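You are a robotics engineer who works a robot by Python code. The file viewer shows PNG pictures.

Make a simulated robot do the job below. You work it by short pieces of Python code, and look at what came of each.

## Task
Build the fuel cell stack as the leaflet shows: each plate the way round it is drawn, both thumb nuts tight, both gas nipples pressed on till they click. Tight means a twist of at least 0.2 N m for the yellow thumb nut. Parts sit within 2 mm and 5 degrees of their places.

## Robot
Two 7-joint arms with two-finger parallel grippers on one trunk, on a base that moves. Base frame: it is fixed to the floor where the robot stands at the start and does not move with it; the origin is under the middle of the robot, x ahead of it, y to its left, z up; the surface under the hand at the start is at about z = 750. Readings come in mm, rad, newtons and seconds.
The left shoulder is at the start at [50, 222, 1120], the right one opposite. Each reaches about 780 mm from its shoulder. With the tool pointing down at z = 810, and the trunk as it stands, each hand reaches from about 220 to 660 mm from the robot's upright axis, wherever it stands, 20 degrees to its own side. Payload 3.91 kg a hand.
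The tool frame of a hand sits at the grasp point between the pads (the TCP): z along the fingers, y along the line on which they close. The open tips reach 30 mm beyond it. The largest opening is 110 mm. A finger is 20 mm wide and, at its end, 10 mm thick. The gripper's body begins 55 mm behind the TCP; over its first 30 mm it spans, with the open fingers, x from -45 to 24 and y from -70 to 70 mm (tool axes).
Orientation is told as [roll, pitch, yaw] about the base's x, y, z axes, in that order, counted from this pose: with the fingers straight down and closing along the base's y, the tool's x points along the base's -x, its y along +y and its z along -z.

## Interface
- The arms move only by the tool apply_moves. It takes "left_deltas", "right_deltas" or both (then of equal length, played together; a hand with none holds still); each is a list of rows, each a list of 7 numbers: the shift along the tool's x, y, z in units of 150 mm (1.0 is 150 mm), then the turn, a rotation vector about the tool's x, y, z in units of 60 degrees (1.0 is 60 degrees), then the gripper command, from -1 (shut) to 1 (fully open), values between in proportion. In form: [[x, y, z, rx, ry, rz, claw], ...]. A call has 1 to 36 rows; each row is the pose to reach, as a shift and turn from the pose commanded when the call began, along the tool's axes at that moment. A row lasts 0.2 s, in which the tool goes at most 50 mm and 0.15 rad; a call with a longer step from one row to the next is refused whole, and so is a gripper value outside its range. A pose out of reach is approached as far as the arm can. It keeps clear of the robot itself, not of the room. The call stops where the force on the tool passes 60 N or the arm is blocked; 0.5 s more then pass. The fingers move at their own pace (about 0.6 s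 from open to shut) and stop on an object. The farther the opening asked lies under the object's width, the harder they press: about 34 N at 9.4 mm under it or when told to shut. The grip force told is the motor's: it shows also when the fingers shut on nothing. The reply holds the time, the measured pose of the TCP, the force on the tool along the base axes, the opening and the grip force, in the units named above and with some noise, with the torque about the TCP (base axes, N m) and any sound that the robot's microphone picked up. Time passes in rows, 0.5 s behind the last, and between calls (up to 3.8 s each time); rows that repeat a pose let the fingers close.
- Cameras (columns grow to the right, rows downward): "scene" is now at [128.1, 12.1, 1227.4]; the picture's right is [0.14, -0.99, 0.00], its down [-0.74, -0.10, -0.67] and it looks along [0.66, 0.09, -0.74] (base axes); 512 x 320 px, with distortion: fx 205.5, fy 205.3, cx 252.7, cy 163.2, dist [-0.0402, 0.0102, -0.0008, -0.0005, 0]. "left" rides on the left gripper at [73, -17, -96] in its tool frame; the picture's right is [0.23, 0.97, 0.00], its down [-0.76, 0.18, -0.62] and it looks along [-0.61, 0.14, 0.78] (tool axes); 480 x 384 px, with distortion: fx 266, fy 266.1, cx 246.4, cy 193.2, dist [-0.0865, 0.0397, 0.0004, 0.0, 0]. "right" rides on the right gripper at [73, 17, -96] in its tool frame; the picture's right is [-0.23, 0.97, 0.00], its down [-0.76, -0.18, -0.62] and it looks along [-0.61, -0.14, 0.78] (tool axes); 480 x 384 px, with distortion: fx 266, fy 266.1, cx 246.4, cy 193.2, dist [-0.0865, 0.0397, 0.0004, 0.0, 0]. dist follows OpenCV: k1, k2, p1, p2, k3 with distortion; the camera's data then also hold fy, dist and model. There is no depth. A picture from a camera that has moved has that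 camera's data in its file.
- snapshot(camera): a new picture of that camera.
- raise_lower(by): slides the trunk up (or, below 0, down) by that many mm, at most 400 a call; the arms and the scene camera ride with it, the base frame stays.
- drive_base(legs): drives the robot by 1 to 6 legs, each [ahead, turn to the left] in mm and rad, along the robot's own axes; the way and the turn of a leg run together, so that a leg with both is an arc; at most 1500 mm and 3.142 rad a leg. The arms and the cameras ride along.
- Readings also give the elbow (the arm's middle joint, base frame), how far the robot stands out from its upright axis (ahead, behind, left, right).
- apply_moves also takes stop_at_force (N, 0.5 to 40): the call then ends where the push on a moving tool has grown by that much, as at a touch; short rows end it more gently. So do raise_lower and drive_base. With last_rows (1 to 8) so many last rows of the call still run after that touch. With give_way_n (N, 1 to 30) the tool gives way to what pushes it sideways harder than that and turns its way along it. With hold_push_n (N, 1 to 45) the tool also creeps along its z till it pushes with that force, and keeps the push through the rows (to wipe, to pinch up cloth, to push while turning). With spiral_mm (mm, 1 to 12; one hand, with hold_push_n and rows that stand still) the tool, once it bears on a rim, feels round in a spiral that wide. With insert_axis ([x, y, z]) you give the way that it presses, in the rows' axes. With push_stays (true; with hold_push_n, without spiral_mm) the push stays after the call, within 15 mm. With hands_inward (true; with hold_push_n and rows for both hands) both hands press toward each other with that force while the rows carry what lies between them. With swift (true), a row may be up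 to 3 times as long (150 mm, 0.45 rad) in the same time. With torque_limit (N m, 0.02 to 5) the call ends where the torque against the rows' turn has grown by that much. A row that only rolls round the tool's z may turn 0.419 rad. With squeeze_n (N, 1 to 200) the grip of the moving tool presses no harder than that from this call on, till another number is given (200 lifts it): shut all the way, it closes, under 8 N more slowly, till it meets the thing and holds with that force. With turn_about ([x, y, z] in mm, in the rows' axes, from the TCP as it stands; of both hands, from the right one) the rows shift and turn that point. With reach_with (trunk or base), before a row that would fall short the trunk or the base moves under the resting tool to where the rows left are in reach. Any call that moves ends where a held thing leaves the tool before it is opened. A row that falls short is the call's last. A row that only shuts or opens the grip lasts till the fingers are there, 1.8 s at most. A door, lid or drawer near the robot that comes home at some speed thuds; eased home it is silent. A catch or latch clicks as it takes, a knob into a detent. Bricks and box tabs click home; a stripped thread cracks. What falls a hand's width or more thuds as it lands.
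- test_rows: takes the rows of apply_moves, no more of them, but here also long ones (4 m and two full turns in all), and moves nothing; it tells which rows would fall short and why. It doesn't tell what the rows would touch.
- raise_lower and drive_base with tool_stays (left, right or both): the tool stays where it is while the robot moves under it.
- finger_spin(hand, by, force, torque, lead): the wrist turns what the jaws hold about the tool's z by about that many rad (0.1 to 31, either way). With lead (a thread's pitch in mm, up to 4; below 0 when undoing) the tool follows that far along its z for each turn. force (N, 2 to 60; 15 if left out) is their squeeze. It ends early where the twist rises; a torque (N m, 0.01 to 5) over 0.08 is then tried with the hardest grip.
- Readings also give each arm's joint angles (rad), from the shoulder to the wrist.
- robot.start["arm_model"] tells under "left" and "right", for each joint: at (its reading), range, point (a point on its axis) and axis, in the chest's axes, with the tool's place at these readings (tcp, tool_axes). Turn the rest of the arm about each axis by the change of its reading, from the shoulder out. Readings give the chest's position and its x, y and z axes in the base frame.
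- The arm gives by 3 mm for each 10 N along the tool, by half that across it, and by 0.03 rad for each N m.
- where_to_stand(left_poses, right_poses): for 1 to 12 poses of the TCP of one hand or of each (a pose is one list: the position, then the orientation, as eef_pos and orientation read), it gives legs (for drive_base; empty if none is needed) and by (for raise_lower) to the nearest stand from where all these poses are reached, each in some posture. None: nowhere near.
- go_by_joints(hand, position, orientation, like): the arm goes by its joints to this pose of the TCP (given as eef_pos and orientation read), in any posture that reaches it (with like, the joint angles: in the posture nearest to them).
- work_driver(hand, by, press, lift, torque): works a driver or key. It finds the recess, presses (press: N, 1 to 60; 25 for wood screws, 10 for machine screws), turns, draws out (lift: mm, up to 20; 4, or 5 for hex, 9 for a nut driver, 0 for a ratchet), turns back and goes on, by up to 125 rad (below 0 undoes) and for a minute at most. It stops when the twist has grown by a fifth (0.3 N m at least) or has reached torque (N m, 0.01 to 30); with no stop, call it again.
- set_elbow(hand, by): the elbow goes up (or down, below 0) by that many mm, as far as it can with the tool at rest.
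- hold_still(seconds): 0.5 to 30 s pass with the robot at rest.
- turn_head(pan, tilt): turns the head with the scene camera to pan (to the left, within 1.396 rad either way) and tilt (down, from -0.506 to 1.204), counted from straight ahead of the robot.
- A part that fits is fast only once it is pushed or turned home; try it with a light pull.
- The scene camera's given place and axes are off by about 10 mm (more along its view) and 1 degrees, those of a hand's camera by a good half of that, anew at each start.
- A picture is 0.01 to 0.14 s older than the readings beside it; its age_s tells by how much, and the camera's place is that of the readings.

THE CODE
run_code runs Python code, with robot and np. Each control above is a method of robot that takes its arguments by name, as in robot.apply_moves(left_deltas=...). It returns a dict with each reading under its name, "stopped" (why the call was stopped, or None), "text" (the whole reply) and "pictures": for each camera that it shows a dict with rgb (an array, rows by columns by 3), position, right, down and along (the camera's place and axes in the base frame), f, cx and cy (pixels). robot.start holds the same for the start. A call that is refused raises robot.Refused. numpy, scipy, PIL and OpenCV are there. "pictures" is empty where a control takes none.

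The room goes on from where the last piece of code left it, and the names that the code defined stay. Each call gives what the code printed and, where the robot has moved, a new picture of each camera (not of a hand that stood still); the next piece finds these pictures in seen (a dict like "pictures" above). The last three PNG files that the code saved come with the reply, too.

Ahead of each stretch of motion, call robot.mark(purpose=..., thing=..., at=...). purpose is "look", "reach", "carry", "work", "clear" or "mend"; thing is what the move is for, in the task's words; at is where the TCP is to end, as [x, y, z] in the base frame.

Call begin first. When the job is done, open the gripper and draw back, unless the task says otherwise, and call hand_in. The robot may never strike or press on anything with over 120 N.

Request:
begin()

```text
The code runs in /workdir/runs/start0.
time: 0.0
left_eef_pos: [426.4, 362.9, 1082.4]
left_orientation: [0.0, 0.0, 0.002]
left_ft_force: [0.0, 0.0, -0.2]
left_torque: [0.0, -0.02, 0.0]
left_width: 110.2
left_gripper_force: 0.0
left_joint angles: [-0.489, 2.217, 0.562, 1.632, 2.129, -1.517, 0.379]
left_elbow: [155.1, 453.5, 1280.6]
right_eef_pos: [397.0, -76.2, 989.7]
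right_orientation: [0.001, 0.0, -0.002]
right_ft_force: [0.6, -0.3, 0.9]
right_torque: [0.0, 0.0, -0.01]
right_width: 110.0
right_gripper_force: 0.0
right_joint angles: [1.756, 0.518, -1.587, 1.868, -1.396, 1.595, -1.792]
right_elbow: [313.7, -353.9, 1169.6]
trunk travel left (down, up): [-362.0, 120.0]
robot x, y, heading: [-1.6, 2.6, -0.001]
stands out: [472.0, 293.0, 525.0, 408.0]
chest position: [0.7, -1.2, 1120.7]
chest axes: [[1.0, 0.0, 0.0], [0.0, 1.0, 0.0], [0.0, 0.0, 1.0]]
head pan, tilt: [0.136, 0.836]
at 0 s; pictures: scene, right, left
```

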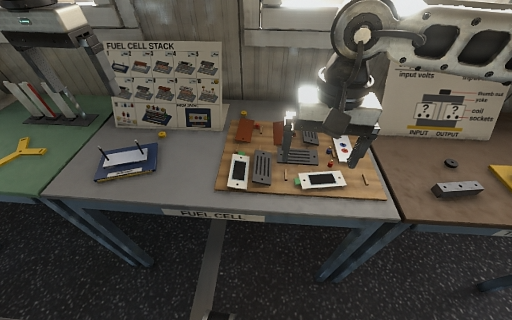

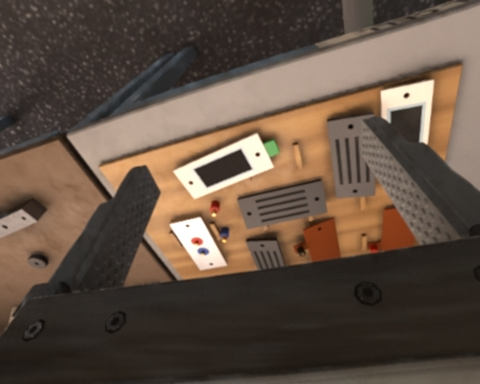

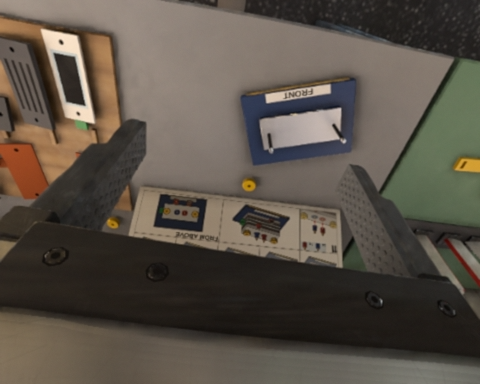

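```python
import cv2, os
from PIL import Image
print(robot.start.keys())
P=robot.start['pictures']
for k,v in P.items():
    print(k,{a:(b if a!='rgb' else b.shape) for a,b in v.items()})
def crop(pic,x0,y0,x1,y1,s,name):
    im=pic['rgb'][y0:y1,x0:x1]
    im=cv2.resize(im,None,fx=s,fy=s,interpolation=cv2.INTER_CUBIC)
    Image.fromarray(im).save(name)
crop(P['scene'],95,30,235,140,8,'a.png')
crop(P['scene'],205,95,400,215,6,'b.png')
crop(P['left'],120,60,370,280,4,'c.png')
print(robot.start['arm_model'])
print([m for m in dir(robot) if not m.startswith('_')])
```

```text
dict_keys(['stopped', 'text', 'time', 'left_eef_pos', 'left_orientation', 'left_ft_force', 'left_torque', 'left_width', 'left_gripper_force', 'left_joint angles', 'left_elbow', 'right_eef_pos', 'right_orientation', 'right_ft_force', 'right_torque', 'right_width', 'right_gripper_force', 'right_joint angles', 'right_elbow', 'trunk travel left (down, up)', 'robot x, y, heading', 'stands out', 'chest position', 'chest axes', 'head pan, tilt', 'pictures', 'arm_model'])
scene {'position': array([ 128.1,   12.1, 1227.4]), 'right': array([ 0.1366, -0.9906,  0.    ]), 'down': array([-0.7356, -0.1014, -0.6698]), 'along': array([ 0.6635,  0.0915, -0.7426]), 'f': 205.5, 'cx': 252.7, 'cy': 163.2, 'fy': 205.3, 'dist': array([-0.0402,  0.0102, -0.0008, -0.0005,  0.    ]), 'model': 'radial', 'age_s': 0.04, 'rgb': (320, 512, 3)}
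right {'position': array([ 324.2,  -60.8, 1085.8]), 'right': array([ 2.279e-01,  9.736e-01, -5.000e-04]), 'down': array([ 0.7609, -0.1778,  0.6241]), 'along': array([ 0.6075, -0.1426, -0.7814]), 'f': 266.0, 'cx': 246.4, 'cy': 193.2, 'fy': 266.1, 'dist': array([-0.0865,  0.0397,  0.0004,  0.    ,  0.    ]), 'model': 'radial', 'age_s': 0.047, 'rgb': (384, 480, 3)}
left {'position': array([ 355.7,  346.1, 1179.1]), 'right': array([-0.2281,  0.9737,  0.0014]), 'down': array([0.7619, 0.1776, 0.6228]), 'along': array([ 0.6061,  0.1431, -0.7824]), 'f': 266.0, 'cx': 246.4, 'cy': 193.2, 'fy': 266.1, 'dist': array([-0.0865,  0.0397,  0.0004,  0.    ,  0.    ]), 'model': 'radial', 'age_s': 0.033, 'rgb': (384, 480, 3)}
{'left': {'at': [-0.48817, 2.21604, 0.56112, 1.63118, 2.1286, -1.51669, 0.37821], 'range': [[-1.15192, 2.96706], [-0.40143, 2.56563], [-2.56563, 2.56563], [0.03491, 2.51327], [-2.86234, 2.86234], [-2.00713, 2.00713], [-3.00197, 3.00197]], 'point': [[50.0, 157.8, 0.0], [50.0, 222.2, 0.0], [75.2, 293.6, 47.4], [152.9, 453.6, 157.6], [245.2, 435.3, 163.3], [427.0, 363.3, 152.8], [427.1, 363.3, 97.8]], 'axis': [[0.0, -1.0, 0.0], [0.8832, 0.0, -0.469], [-0.2821, -0.799, -0.5311], [0.1527, 0.5092, -0.847], [-0.9284, 0.3676, 0.0536], [-0.3682, -0.9298, -0.0003], [-0.0006, -0.0001, 1.0]], 'slides': [False, False, False, False, False, False, False], 'tcp': [427.2, 363.3, -37.2], 'tool_axes': [[-1.0, -0.0011, -0.0006], [-0.0011, 1.0, 0.0001], [0.0006, 0.0001, -1.0]]}, 'right': {'at': [1.75528, 0.51924, -1.58703, 1.8668, -1.39591, 1.59593, -1.79176], 'range': [[-1.15192, 2.96706], [-0.40143, 2.56563], [-2.56563, 2.56563], [0.03491, 2.51327], [-2.86234, 2.86234], [-2.00713, 2.00713], [-3.00197, 3.00197]], 'point': [[50.0, -157.8, 0.0], [50.0, -222.2, 0.0], [126.2, -266.5, 14.2],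 [313.8, -352.5, 48.9], [353.3, -267.1, 54.7], [396.5, -76.1, 59.6], [396.5, -76.1, 4.6]], 'axis': [[0.0, -1.0, 0.0], [0.1834, 0.0, -0.983], [0.8535, -0.4962, 0.1592], [-0.1754, 0.0142, 0.9844], [0.2204, 0.9751, 0.0252], [-0.9754, 0.2204, -0.0002], [0.0002, 0.0, -1.0]], 'slides': [False, False, False, False, False, False, False], 'tcp': [396.5, -76.1, -130.4], 'tool_axes': [[-1.0, 0.0013, -0.0002], [0.0013, 1.0, 0.0], [0.0002, 0.0, -1.0]]}}
['Refused', 'start']
at 0 s; pictures: a.png, b.png, c.png
```

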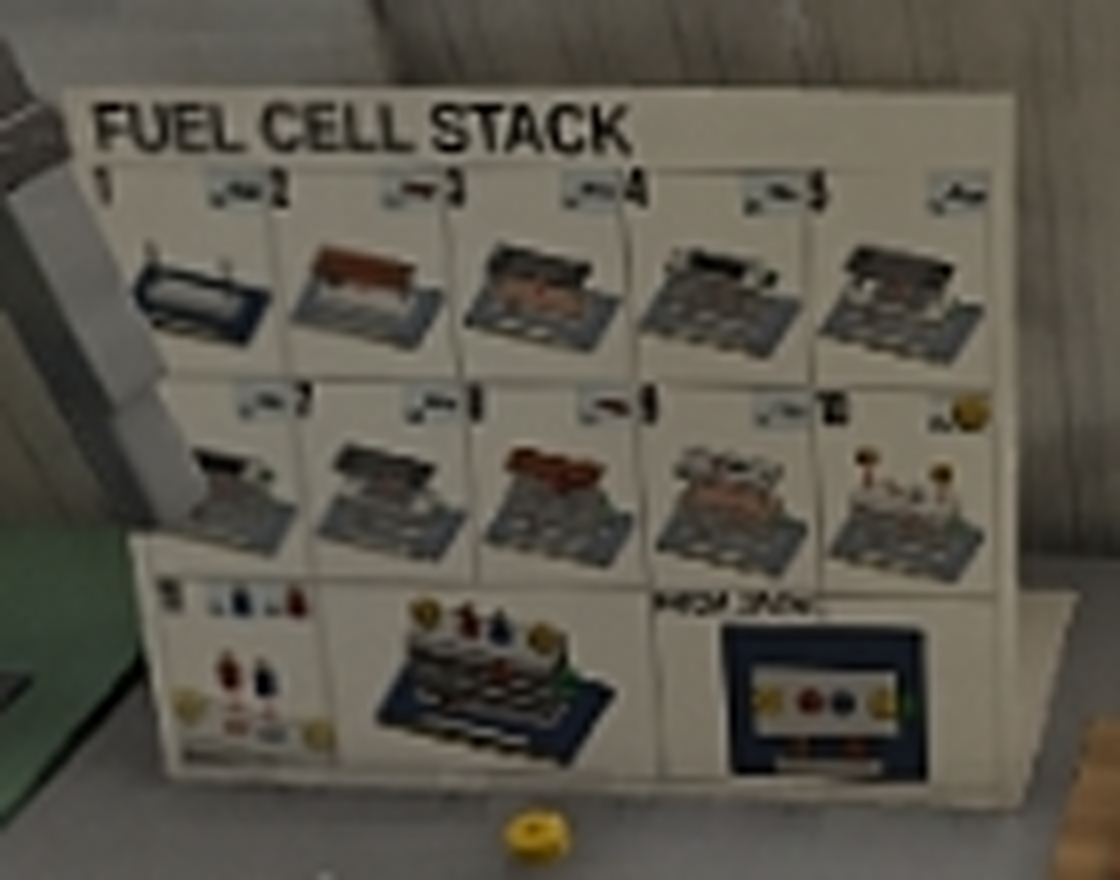

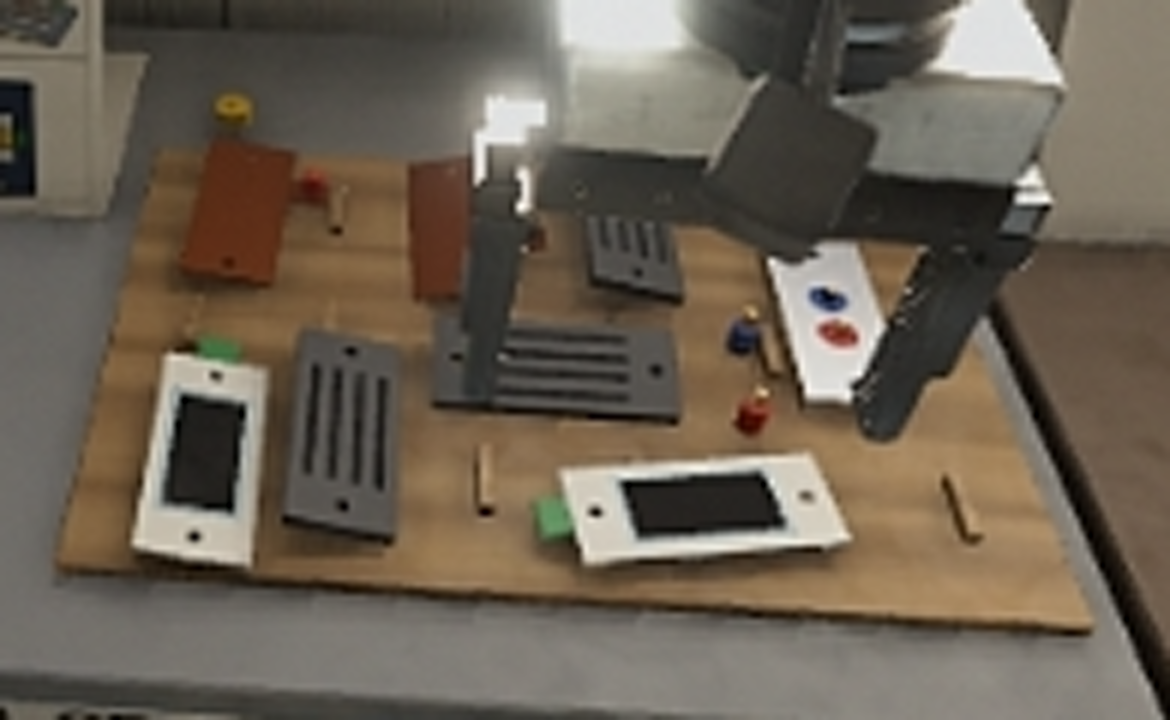

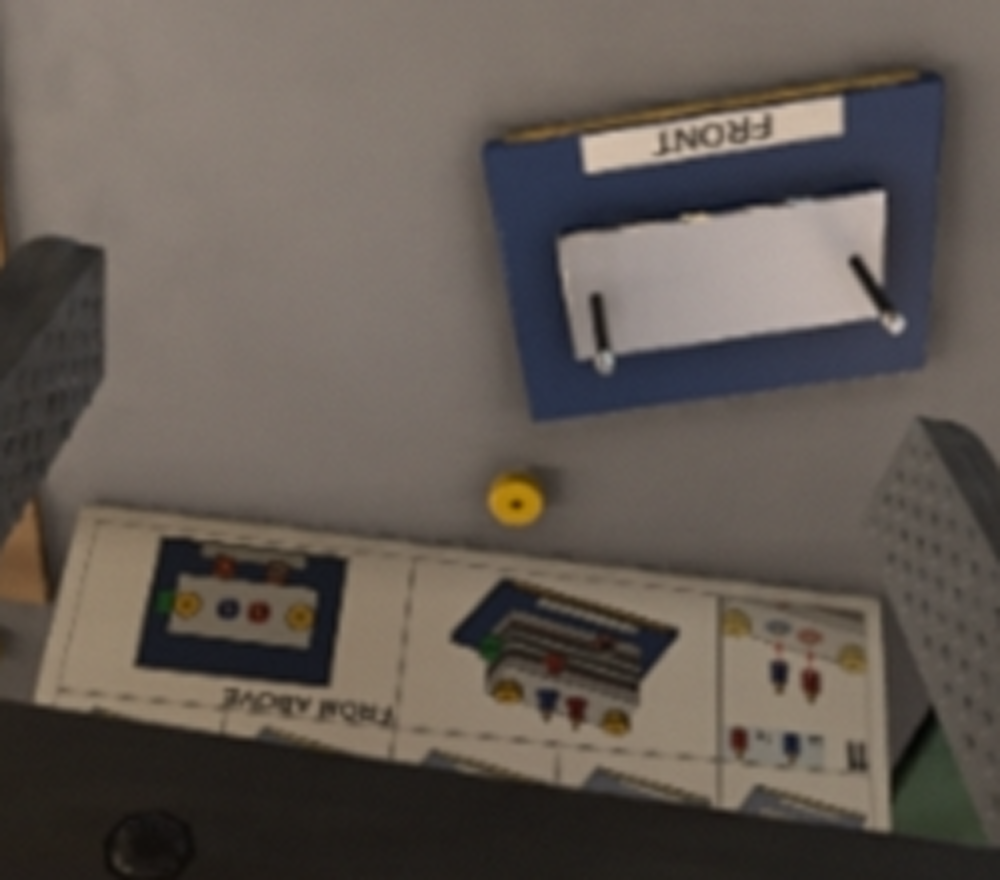

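```python
from scipy.spatial.transform import Rotation as Rot
def K(p): return np.array([[p['f'],0,p['cx']],[0,p['fy'],p['cy']],[0,0,1.]])
def Rc(p): return np.array([p['right'],p['down'],p['along']]).T
def ray(p,uv):
    uv=np.array(uv,float).reshape(-1,1,2)
    n=cv2.undistortPoints(uv,K(p),np.array(p['dist'],float)).reshape(-1,2)
    d=np.c_[n,np.ones(len(n))]@Rc(p).T
    return d/np.linalg.norm(d,axis=1)[:,None]
def onz(p,uv,z):
    d=ray(p,uv); o=np.array(p['position'])
    t=(z-o[2])/d[:,2]
    return o+d*t[:,None]
def proj(p,X):
    X=np.array(X,float).reshape(-1,3)
    c=(X-p['position'])@Rc(p)
    x=c[:,0]/c[:,2]; y=c[:,1]/c[:,2]
    k1,k2,p1,p2,k3=p['dist']
    r2=x*x+y*y; f=1+k1*r2+k2*r2*r2+k3*r2**3
    xd=x*f+2*p1*x*y+p2*(r2+2*x*x); yd=y*f+p1*(r2+2*y*y)+2*p2*x*y
    uv=np.c_[p['f']*xd+p['cx'],p['fy']*yd+p['cy']]
    uv[c[:,2]<=0]=-1e4
    return uv
def tri(obs):
    A=np.zeros((3,3));b=np.zeros(3)
    for p,uv in obs:
        d=ray(p,uv)[0];M=np.eye(3)-np.outer(d,d);A+=M;b+=M@p['position']
    X=np.linalg.solve(A,b)
    return X,[np.round(proj(p,X)[0]-uv,1) for p,uv in obs]
def topview(p,z,x0,x1,y0,y1,s=3,name=None,grid=50):
    xs=np.arange(x1,x0,-1/s); ys=np.arange(y1,y0,-1/s)
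    XX,YY=np.meshgrid(xs,ys,indexing='ij')
    uv=proj(p,np.c_[XX.ravel(),YY.ravel(),np.full(XX.size,z)]).astype(np.float32)
    im=cv2.remap(p['rgb'],uv[:,0].reshape(XX.shape),uv[:,1].reshape(XX.shape),cv2.INTER_CUBIC)
    im=np.ascontiguousarray(im)
    if grid:
        for x in np.arange(np.ceil(x0/grid)*grid,x1,grid):
            r=int(round((x1-x)*s)); cv2.line(im,(0,r),(12,r),(0,255,255),1); cv2.putText(im,'%d'%x,(14,r+4),0,0.4,(0,255,255),1)
            for y in np.arange(np.ceil(y0/grid)*grid,y1,grid):
                c=int(round((y1-y)*s)); cv2.drawMarker(im,(c,r),(0,255,255),cv2.MARKER_CROSS,5,1)
        for y in np.arange(np.ceil(y0/grid)*grid,y1,grid):
            c=int(round((y1-y)*s)); cv2.line(im,(c,0),(c,12),(0,255,255),1); cv2.putText(im,'%d'%y,(c-12,24),0,0.4,(0,255,255),1)
    if name: Image.fromarray(im).save(name)
    return im
def snap(cam,n=4):
    ps=[robot.snapshot(camera=cam)['pictures'][cam] for i in range(n)]
    p=dict(ps[-1])
    p['rgb']=np.clip(np.mean([q['rgb'].astype(float) for q in ps],0)+.5,0,255).astype(np.uint8)
    for k in ['position','right','down','along']:
        p[k]=np.mean([q[k] for q in ps],0)
    return p
r=robot.snapshot(camera='scene'); print(r.keys(), r['text'])
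S0=snap('scene',8);L0=snap('left',8);R0=snap('right',8)
print(S0['position'],L0['position'],R0['position'])
topview(S0,750,300,850,-400,600,1.4,'a.png')
topview(R0,760,330,750,-350,200,2.4,'b.png')
topview(L0,750,330,750,0,600,2.2,'c.png')
```

```text
dict_keys(['stopped', 'text', 'taken', 'pictures']) taken
[ 128.1   12.1 1227.4] [ 355.7  346.1 1179.1] [ 324.2  -60.8 1085.8]
at 0 s; pictures: a.png, b.png, c.png
```

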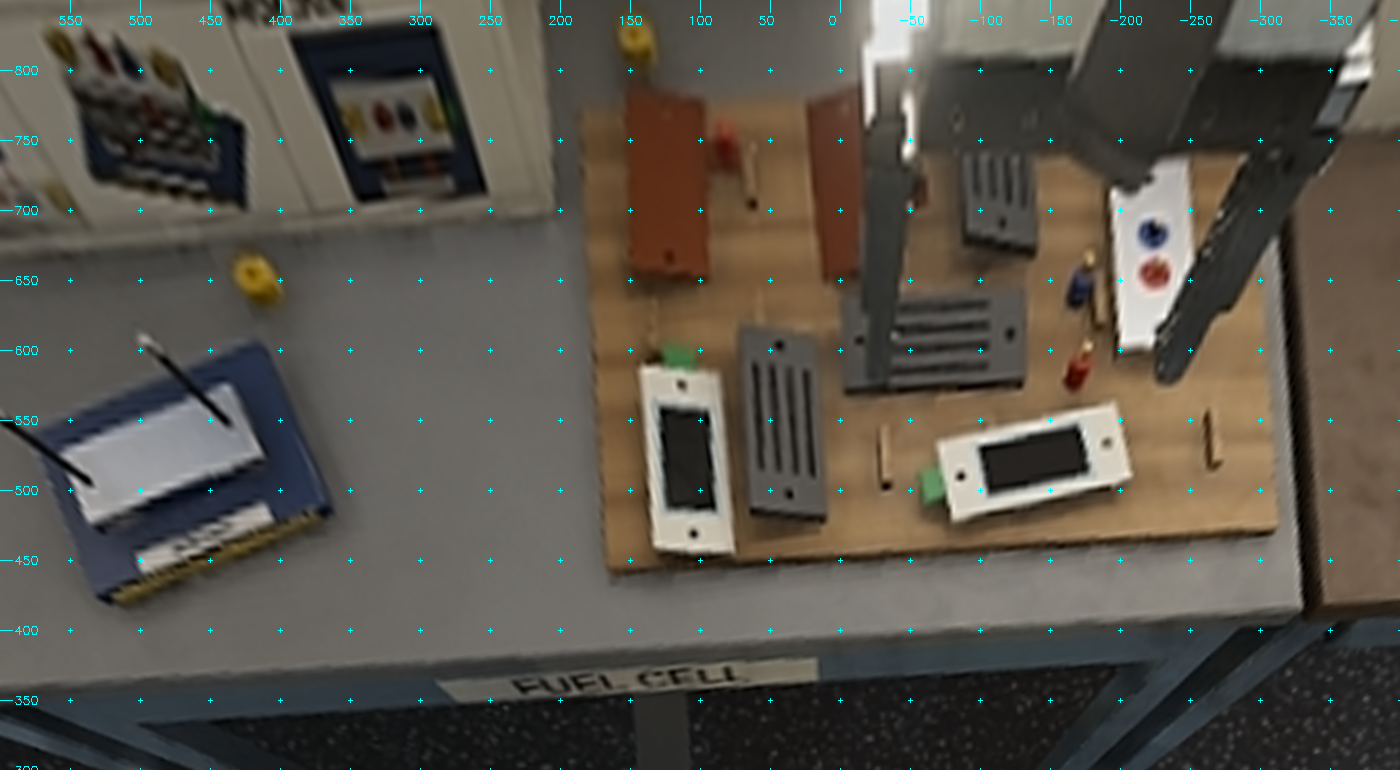

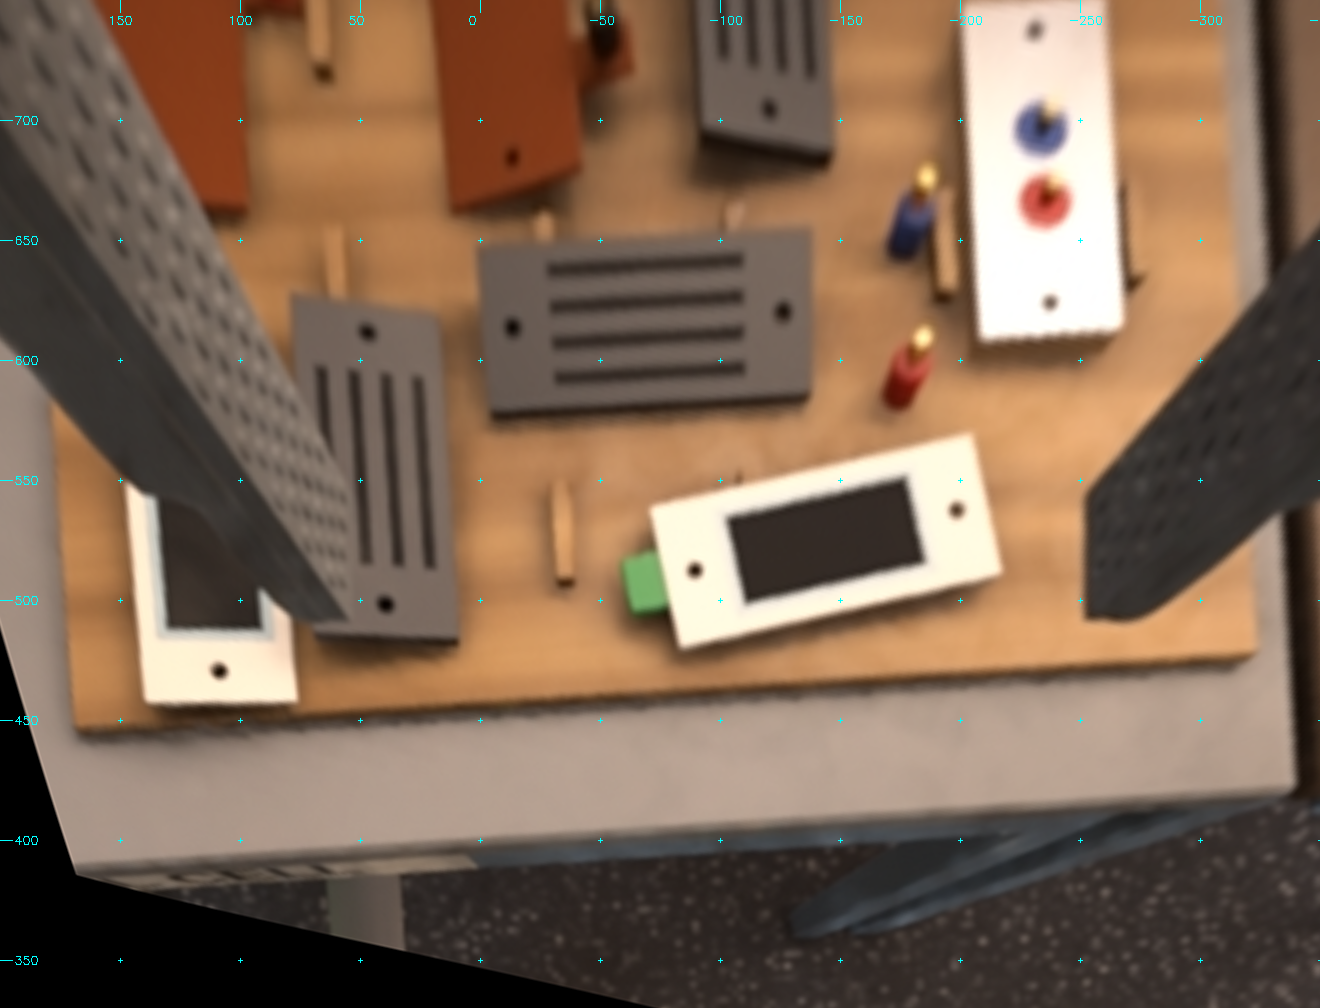

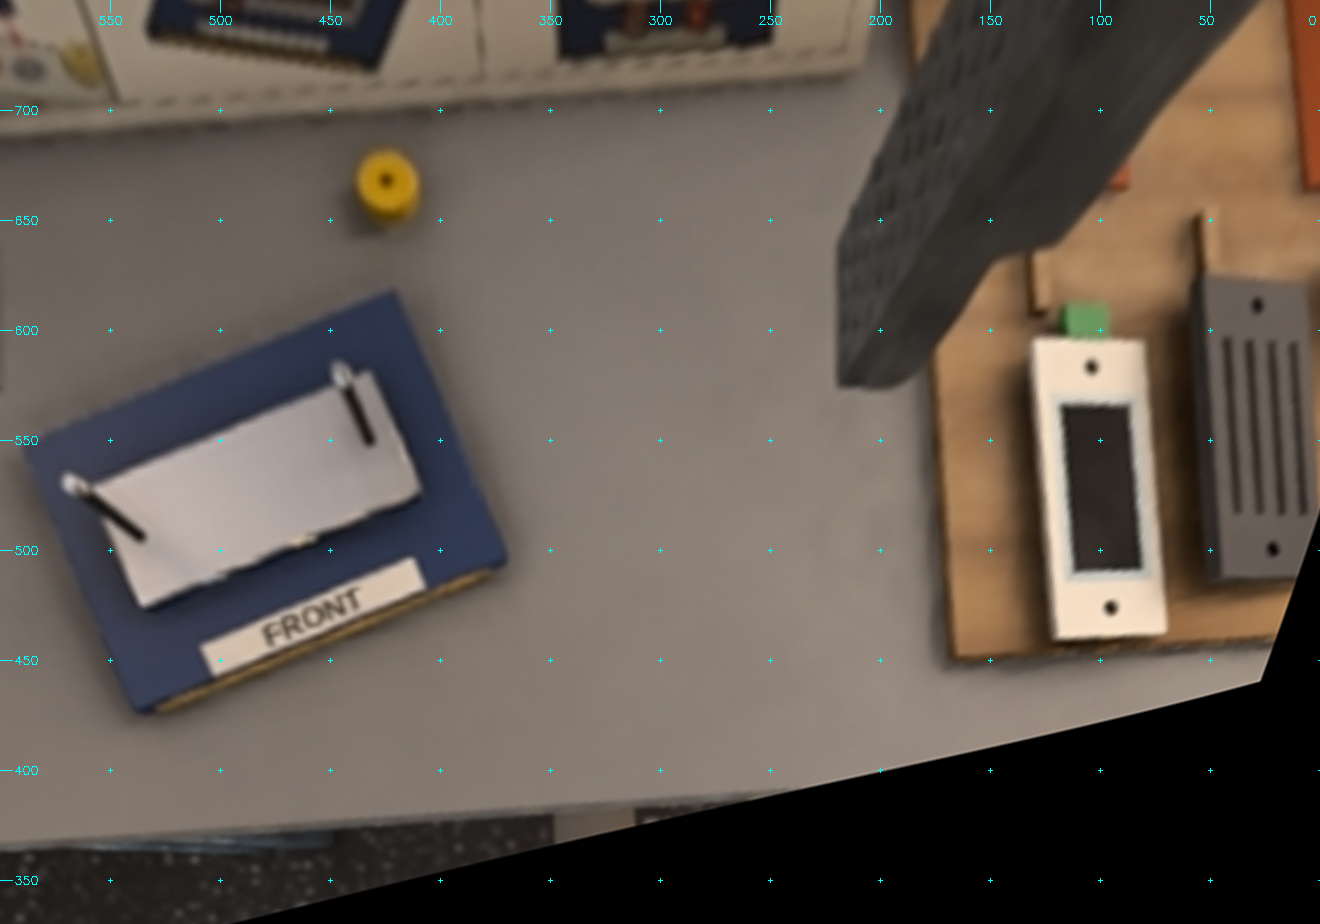

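```python
def crop(pic,x0,y0,x1,y1,s,name,flip=False,gain=1.0,ticks=20):
    im=pic['rgb'][y0:y1,x0:x1]
    im=np.clip(255*(im/255.)**(1/gain),0,255).astype(np.uint8)
    im=cv2.resize(im,None,fx=s,fy=s,interpolation=cv2.INTER_CUBIC)
    if flip: im=im[::-1,::-1]
    im=np.ascontiguousarray(im)
    if ticks and not flip:
        for x in range(int(np.ceil(x0/ticks)*ticks),x1,ticks):
            c=int((x-x0+.5)*s); cv2.line(im,(c,0),(c,8),(0,255,255),1); cv2.putText(im,str(x),(c-10,20),0,0.4,(0,255,255),1)
        for y in range(int(np.ceil(y0/ticks)*ticks),y1,ticks):
            c=int((y-y0+.5)*s); cv2.line(im,(0,c),(8,c),(0,255,255),1); cv2.putText(im,str(y),(10,c+4),0,0.4,(0,255,255),1)
    if name: Image.fromarray(im).save(name)
    return im
crop(S0,0,0,512,320,3,'a.png',gain=1.6,ticks=50)
crop(R0,150,50,480,300,4,'b.png',flip=True)
poses=[[520,480,800,0,0,-1.2],[660,-230,800,0,0,0],[720,120,800,0,0,0],[720,-10,800,0,0,0],[740,-110,800,0,0,0],[810,145,790,0,0,0],[520,-140,800,0,0,-1.4]]
print(robot.where_to_stand(left_poses=poses))
for p in poses: print(p,robot.where_to_stand(left_poses=[p])['text'])
```

```text
{'stopped': None, 'text': 'legs: [[150.0, 0.0], [0.0, -1.047]]\nby: -100.0', 'legs': [[150.0, 0.0], [0.0, -1.047]], 'by': -100.0, 'pictures': {}}
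[520, 480, 800, 0, 0, -1.2] legs: [[0.0, 0.785], [106.1, 0.0], [0.0, -0.785]]
by: 0.0
[660, -230, 800, 0, 0, 0] legs: [[0.0, -0.785], [212.1, 0.0], [0.0, 0.262]]
by: 0.0
[720, 120, 800, 0, 0, 0] legs: [[225.0, 0.0]]
by: -100.0
[720, -10, 800, 0, 0, 0] legs: [[150.0, 0.0], [0.0, -0.524]]
by: 0.0
[740, -110, 800, 0, 0, 0] legs: [[0.0, -0.785], [212.1, 0.0], [0.0, 0.262]]
by: 0.0
[810, 145, 790, 0, 0, 0] legs: [[225.0, 0.0], [0.0, -0.262]]
by: -100.0
[520, -140, 800, 0, 0, -1.4] legs: [[0.0, -1.107], [167.7, 0.0], [0.0, 1.107]]
by: 0.0
at 0 s; pictures: scene, a.png, b.png
```

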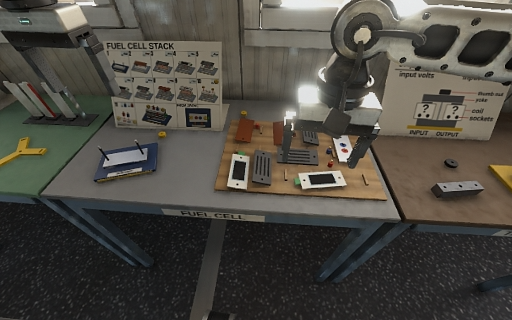

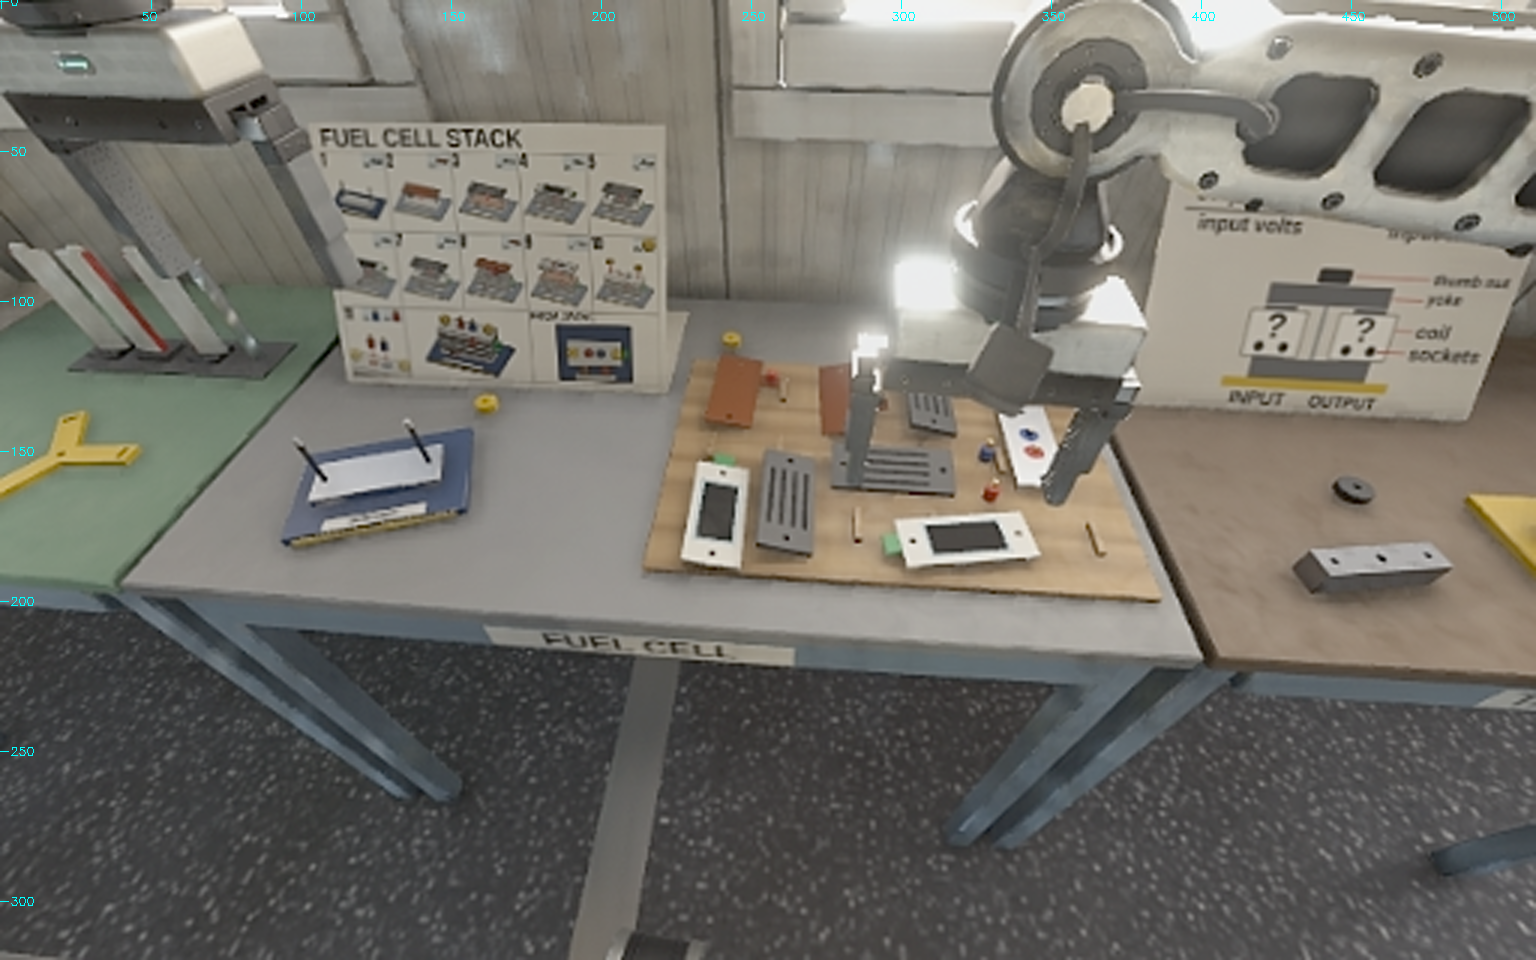

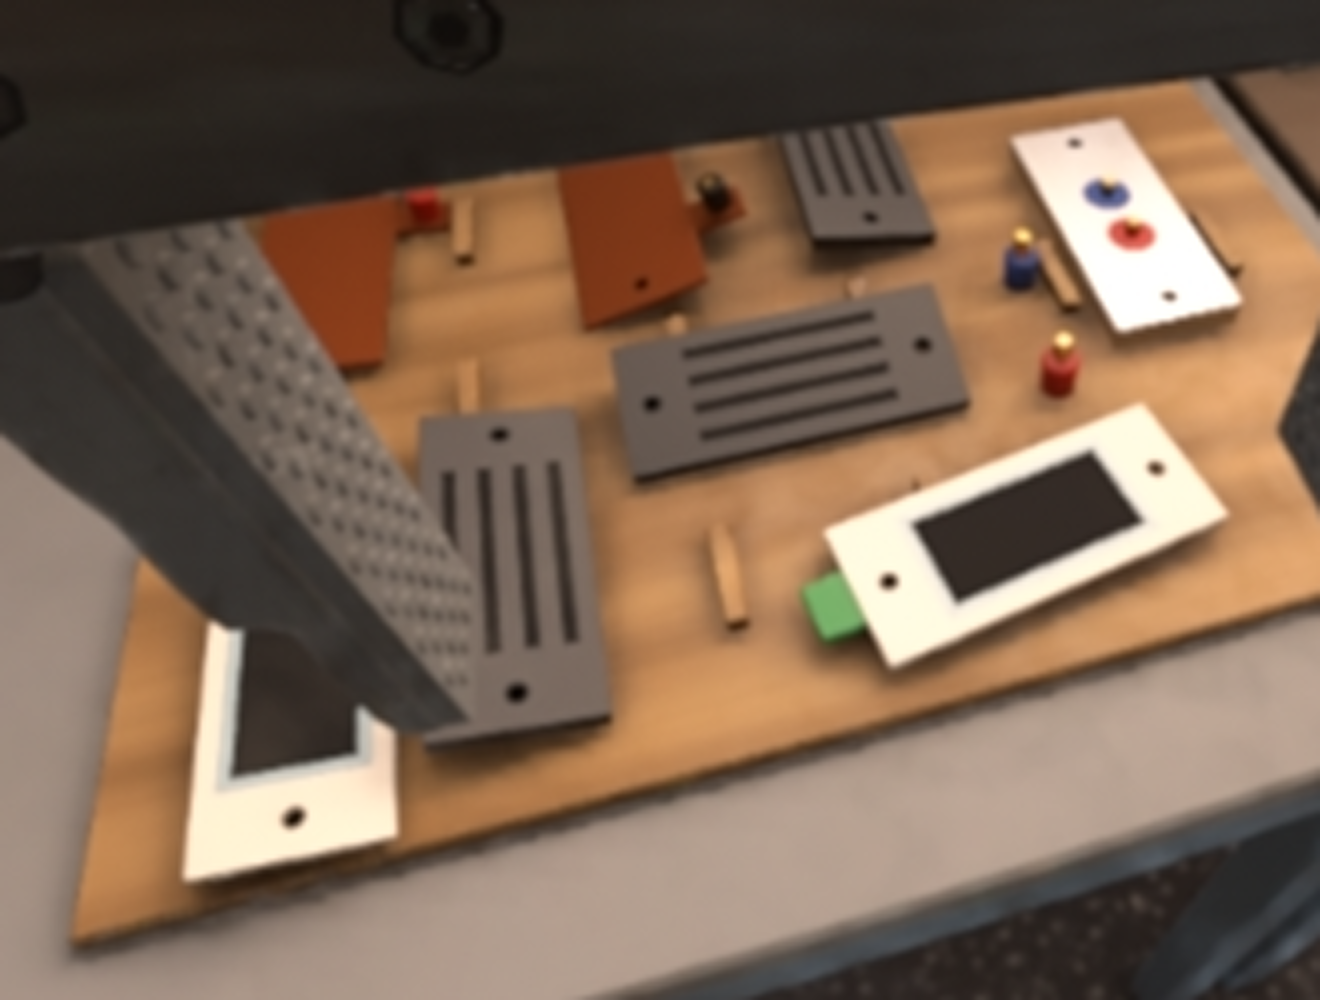

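```python
from scipy.optimize import least_squares
AM=robot.start['arm_model']
R_DOWN=np.diag([-1.,1,-1])
def rpy2R(o): return Rot.from_euler('xyz',o).as_matrix()@R_DOWN
def R2rpy(R): return Rot.from_matrix(R@R_DOWN).as_euler('xyz')
def rv(v): return cv2.Rodrigues(np.array(v,float))[0]
_M={h:dict(at=np.array(AM[h]['at']),pt=np.array(AM[h]['point']),ax=np.array(AM[h]['axis'])/np.linalg.norm(AM[h]['axis'],axis=1)[:,None],tcp=np.array(AM[h]['tcp']),R=np.array(AM[h]['tool_axes']).T,rg=np.array(AM[h]['range'])) for h in AM}
def fk(h,q,full=False):
    m=_M[h];R=np.eye(3);t=np.zeros(3);pts=[];axs=[]
    for i in range(7):
        pts.append(R@m['pt'][i]+t);axs.append(R@m['ax'][i])
        Ri=rv(m['ax'][i]*(q[i]-m['at'][i]));ti=m['pt'][i]-Ri@m['pt'][i]
        t=R@ti+t;R=R@Ri
    p=R@m['tcp']+t;Rt=R@m['R']
    return (p,Rt,np.array(pts),np.array(axs)) if full else (p,Rt)
def ik(h,p,R,q0,it=60):
    m=_M[h];q=np.array(q0,float);mid=m['rg'].mean(1);half=(m['rg'][:,1]-m['rg'][:,0])/2
    for k in range(it):
        pp,RR,pts,axs=fk(h,q,True)
        e=np.r_[(p-pp)/300,cv2.Rodrigues(R@RR.T)[0].ravel()]
        J=np.vstack([np.cross(axs,pp-pts).T/300,axs.T])
        Jp=J.T@np.linalg.inv(J@J.T+1e-3*np.eye(6))
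        dq=Jp@e+((np.eye(7)-Jp@J)@(-0.3*((q-mid)/half)**5) if k<it-10 else 0)
        n=np.abs(dq).max()
        if n>0.4:dq*=0.4/n
        q=np.clip(q+dq,m['rg'][:,0],m['rg'][:,1])
    pp,RR=fk(h,q)
    err=np.linalg.norm(p-pp)+100*np.linalg.norm(cv2.Rodrigues(R@RR.T)[0])
    return q,err,np.min(np.r_[q-m['rg'][:,0],m['rg'][:,1]-q])
def tochest(st,p,R):
    Rz=rv([0,0,st[2]]);return Rz.T@(np.array(p,float)-[st[0],st[1],st[3]]),Rz.T@R
q0=_M['left']['at']
# plate long axis along tool x
T={'stack+':([512,478,800],1.95),'stack-':([512,478,800],-1.19),'stackhi+':([512,478,880],1.95),'stackhi-':([512,478,880],-1.19),
'cuK':([715,-5,790],0),'cuR':([715,120,790],0),'g1':([545,35,790],0),'g2':([605,-65,790],-1.52),'g3':([735,-110,790],0),'m1':([520,100,790],0),'m2-':([515,-140,790],-1.35),'m2+':([515,-140,790],1.79),'top':([660,-225,790],0),'nut1':([655,422,782],0),'nut2':([810,145,782],0),'nipB':([640,-175,795],-0.5),'nipR':([580,-172,795],-0.5)}
for st in [(200,0,0,1120),(200,0,-0.4,1120),(200,0,-0.4,1050),(200,-60,-0.3,1120),(200,-100,-0.4,1120)]:
    print(st)
    for k,(p,y) in T.items():
        pc,Rcc=tochest(st,p,rpy2R([0,0,y]))
        qq=q0.copy();qq[6]+=y*0.7
        q,e,mg=ik('left',pc,Rcc,qq)
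        print('  %-9s err %.1f marg %.2f'%(k,e,mg),np.round(q,2))
```

```text
(200, 0, 0, 1120)
  stack+    err 0.0 marg 0.68 [-0.01  1.67 -0.52  1.83  1.53 -1.03  2.2 ]
  stack-    err 0.0 marg 0.61 [-0.51  1.3   0.27  1.83  1.27 -1.4  -1.01]
  stackhi+  err 0.0 marg 0.34 [-0.54  1.28  0.57  1.92  1.34 -1.66  2.13]
  stackhi-  err 0.0 marg 0.35 [-0.56  1.29  0.58  1.92  1.35 -1.65 -1.01]
  cuK       err 316.5 marg 0.00 [-1.15  2.57  0.93  1.43  1.86 -0.92  1.17]
  cuR       err 201.0 marg 0.00 [-1.15  2.57  0.78  1.43  1.95 -0.87  0.9 ]
  g1        err 193.1 marg 0.00 [-1.15  2.57  0.9   2.01  1.48 -0.89  1.73]
  g2        err 319.4 marg 0.00 [-1.15  2.57  1.01  1.77  1.62 -0.93  0.14]
  g3        err 436.7 marg 0.00 [-1.15  2.57  1.01  1.37  1.85 -0.94  1.32]
  m1        err 118.2 marg 0.00 [-1.15  2.57  0.77  2.14  1.38 -0.84  1.72]
  m2-       err 387.8 marg 0.00 [-1.15  2.57  1.11  1.97  1.46 -0.98  0.76]
  m2+       err 425.6 marg 0.00 [-0.87  2.57  0.43  2.22  2.86  0.4   2.4 ]
  top       err 519.4 marg 0.00 [-1.15  2.57  1.11  1.55  1.68 -0.95  1.74]
  nut1      err 31.2 marg 0.00 [-1.15  2.33  0.33  1.4   2.18 -0.74  0.14]
  nut2      err 296.6 marg 0.00 [-1.15  2.57  0.74  1.04  2.2  -0.93  0.55]
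  nipB      err 452.1 marg 0.00 [-1.15  2.57  1.09  1.62  1.67 -0.96  1.21]
  nipR      err 429.9 marg 0.00 [-1.15  2.57  1.11  1.78  1.58 -0.97  1.41]
(200, 0, -0.4, 1120)
  stack+    err 0.0 marg 0.23 [-0.81  0.53  1.12  1.93  0.96 -1.78  1.75]
  stack-    err 0.0 marg 0.25 [-0.83  0.54  1.11  1.93  0.98 -1.76 -1.38]
  stackhi+  err 0.0 marg 0.10 [-0.94  0.64  1.32  2.01  1.17 -1.91  1.85]
  stackhi-  err 0.0 marg 0.11 [-0.95  0.64  1.32  2.01  1.18 -1.9  -1.28]
  cuK       err 102.0 marg 0.00 [-1.15  2.57  0.64  1.57  1.93 -0.79  1.24]
  cuR       err 4.2 marg 0.00 [-1.15  2.41  0.43  1.72  1.86 -0.71  1.07]
  g1        err 40.8 marg 0.00 [-1.15  2.57  0.58  2.23  1.29 -0.75  2.07]
  g2        err 140.6 marg 0.00 [-1.15  2.57  0.79  1.87  1.62 -0.83  0.27]
  g3        err 232.0 marg 0.00 [-1.15  2.57  0.8   1.35  1.99 -0.89  1.26]
  m1        err 5.6 marg 0.00 [-1.15  2.44  0.41  2.4   1.05 -0.76  2.14]
  m2-       err 239.0 marg 0.00 [-1.15  2.57  0.96  1.99  1.49 -0.92  0.84]
  m2+       err 283.2 marg 0.00 [-1.15  2.57  1.05  1.98  1.48 -1.15  3.  ]
  top       err 336.8 marg 0.00 [-1.15  2.57  0.95  1.44  1.84 -0.92  1.63]
  nut1      err 0.0 marg 0.47 [-0.61  1.02  0.61  1.65  1.12 -1.54  0.16]
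  nut2      err 86.1 marg 0.00 [-1.15  2.52  0.38  1.26  2.32 -0.77  0.56]
  nipB      err 268.2 marg 0.00 [-1.15  2.57  0.93  1.58  1.79 -0.91  1.18]
  nipR      err 260.0 marg 0.00 [-1.15  2.57  0.96  1.76  1.66 -0.92  1.41]
(200, 0, -0.4, 1050)
  stack+    err 0.0 marg 0.11 [-0.92  0.62  1.3   2.01  1.14 -1.89  1.84]
  stack-    err 0.0 marg 0.12 [-0.94  0.63  1.3   2.01  1.15 -1.88 -1.29]
  stackhi+  err 0.2 marg 0.00 [-1.08  0.74  1.55  2.03  1.37 -2.01  1.93]
  stackhi-  err 0.2 marg 0.00 [-1.08  0.74  1.55  2.03  1.37 -2.01 -1.21]
  cuK       err 25.5 marg 0.00 [-1.15  2.57  0.75  1.62  1.93 -0.98  1.23]
  cuR       err 0.0 marg 0.18 [-0.98  2.31  0.49  1.81  1.88 -0.91  1.05]
  g1        err 0.0 marg 0.07 [-1.05  2.5   0.69  2.33  1.53 -0.9   1.91]
  g2        err 74.8 marg 0.00 [-1.15  2.57  0.93  1.91  1.73 -1.01  0.2 ]
  g3        err 176.4 marg 0.00 [-1.15  2.57  0.91  1.35  1.99 -1.06  1.25]
  m1        err 3.4 marg 0.00 [-0.9   2.3   0.47  2.51  1.36 -0.89  1.91]
  m2-       err 183.7 marg 0.00 [-1.15  2.57  1.1   2.    1.65 -1.06  0.75]
  m2+       err 245.9 marg 0.00 [-0.77  2.57  0.41  2.11  2.74 -0.16  3.  ]
  top       err 292.2 marg 0.00 [-1.15  2.57  1.06  1.43  1.89 -1.08  1.58]
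  nut1      err 0.0 marg 0.30 [-0.68  1.07  0.83  1.74  1.2  -1.71  0.2 ]
  nut2      err 6.0 marg 0.00 [-1.15  2.4   0.54  1.33  2.13 -0.98  0.65]
  nipB      err 219.0 marg 0.00 [-1.15  2.57  1.05  1.57  1.85 -1.08  1.13]
  nipR      err 209.6 marg 0.00 [-1.15  2.57  1.08  1.75  1.76 -1.08  1.34]
(200, -60, -0.3, 1120)
  stack+    err 0.0 marg 0.28 [-0.74  0.71  1.05  1.71  0.99 -1.73  1.65]
  stack-    err 0.0 marg 0.30 [-0.76  0.72  1.05  1.71  1.01 -1.71 -1.48]
  stackhi+  err 0.0 marg 0.13 [-0.86  0.81  1.25  1.79  1.14 -1.88  1.72]
  stackhi-  err 0.0 marg 0.13 [-0.87  0.81  1.25  1.79  1.15 -1.87 -1.41]
  cuK       err 94.6 marg 0.00 [-1.15  2.57  0.62  1.57  1.94 -0.78  1.12]
  cuR       err 8.9 marg 0.00 [-1.15  2.41  0.42  1.66  1.93 -0.72  0.88]
  g1        err 9.1 marg 0.00 [-1.15  2.57  0.49  2.25  1.27 -0.7   1.92]
  g2        err 118.4 marg 0.00 [-1.15  2.57  0.76  1.91  1.6  -0.82  0.17]
  g3        err 219.6 marg 0.00 [-1.15  2.57  0.79  1.39  1.97 -0.88  1.19]
  m1        err 0.0 marg 0.05 [-1.1   2.31  0.33  2.39  1.07 -0.76  1.87]
  m2-       err 211.2 marg 0.00 [-1.15  2.57  0.93  2.06  1.43 -0.91  0.79]
  m2+       err 263.6 marg 0.00 [-1.15  2.57  1.05  2.06  1.43 -1.17  3.  ]
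  top       err 314.4 marg 0.00 [-1.15  2.57  0.95  1.52  1.8  -0.91  1.59]
  nut1      err 0.0 marg 0.61 [-0.47  1.23  0.36  1.43  1.28 -1.4   0.04]
  nut2      err 109.3 marg 0.00 [-1.15  2.55  0.38  1.17  2.4  -0.8   0.39]
  nipB      err 246.1 marg 0.00 [-1.15  2.57  0.92  1.64  1.75 -0.91  1.12]
  nipR      err 234.6 marg 0.00 [-1.15  2.57  0.94  1.83  1.61 -0.91  1.36]
(200, -100, -0.4, 1120)
  stack+    err 0.0 marg 0.26 [-0.75  0.65  1.25  1.53  0.93 -1.75  1.43]
  stack-    err 0.0 marg 0.28 [-0.78  0.66  1.24  1.53  0.95 -1.73 -1.69]
  stackhi+  err 0.0 marg 0.11 [-0.88  0.74  1.42  1.61  1.07 -1.9   1.51]
  stackhi-  err 0.0 marg 0.12 [-0.9   0.74  1.42  1.61  1.08 -1.89 -1.63]
  cuK       err 15.3 marg 0.00 [-1.15  2.48  0.45  1.7   1.9  -0.7   1.1 ]
  cuR       err 0.0 marg 0.14 [-1.01  2.16  0.25  1.74  1.83 -0.72  0.83]
  g1        err 0.0 marg 0.08 [-1.07  2.27  0.3   2.36  1.11 -0.75  1.89]
  g2        err 26.0 marg 0.00 [-1.15  2.57  0.55  2.04  1.52 -0.71  0.23]
  g3        err 120.0 marg 0.00 [-1.15  2.57  0.64  1.48  1.99 -0.81  1.16]
  m1        err 0.0 marg 0.06 [-0.07  1.57 -0.63  2.46  0.99 -1.16  1.41]
  m2-       err 133.7 marg 0.00 [-1.15  2.57  0.8   2.18  1.34 -0.87  0.86]
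  m2+       err 234.3 marg 0.00 [-1.15  2.57  0.99  2.17  1.38 -1.18  3.  ]
  top       err 217.5 marg 0.00 [-1.15  2.57  0.85  1.59  1.8  -0.88  1.57]
  nut1      err 0.0 marg 0.47 [-0.56  1.02  0.73  1.31  1.11 -1.54 -0.19]
  nut2      err 59.4 marg 0.00 [-1.15  2.33  0.31  1.23  2.33 -0.78  0.34]
  nipB      err 149.8 marg 0.00 [-1.15  2.57  0.8   1.74  1.73 -0.85  1.13]
  nipR      err 144.9 marg 0.00 [-1.15  2.57  0.83  1.93  1.57 -0.86  1.4 ]
at 0 s; pictures: none, as the robot has not moved
```

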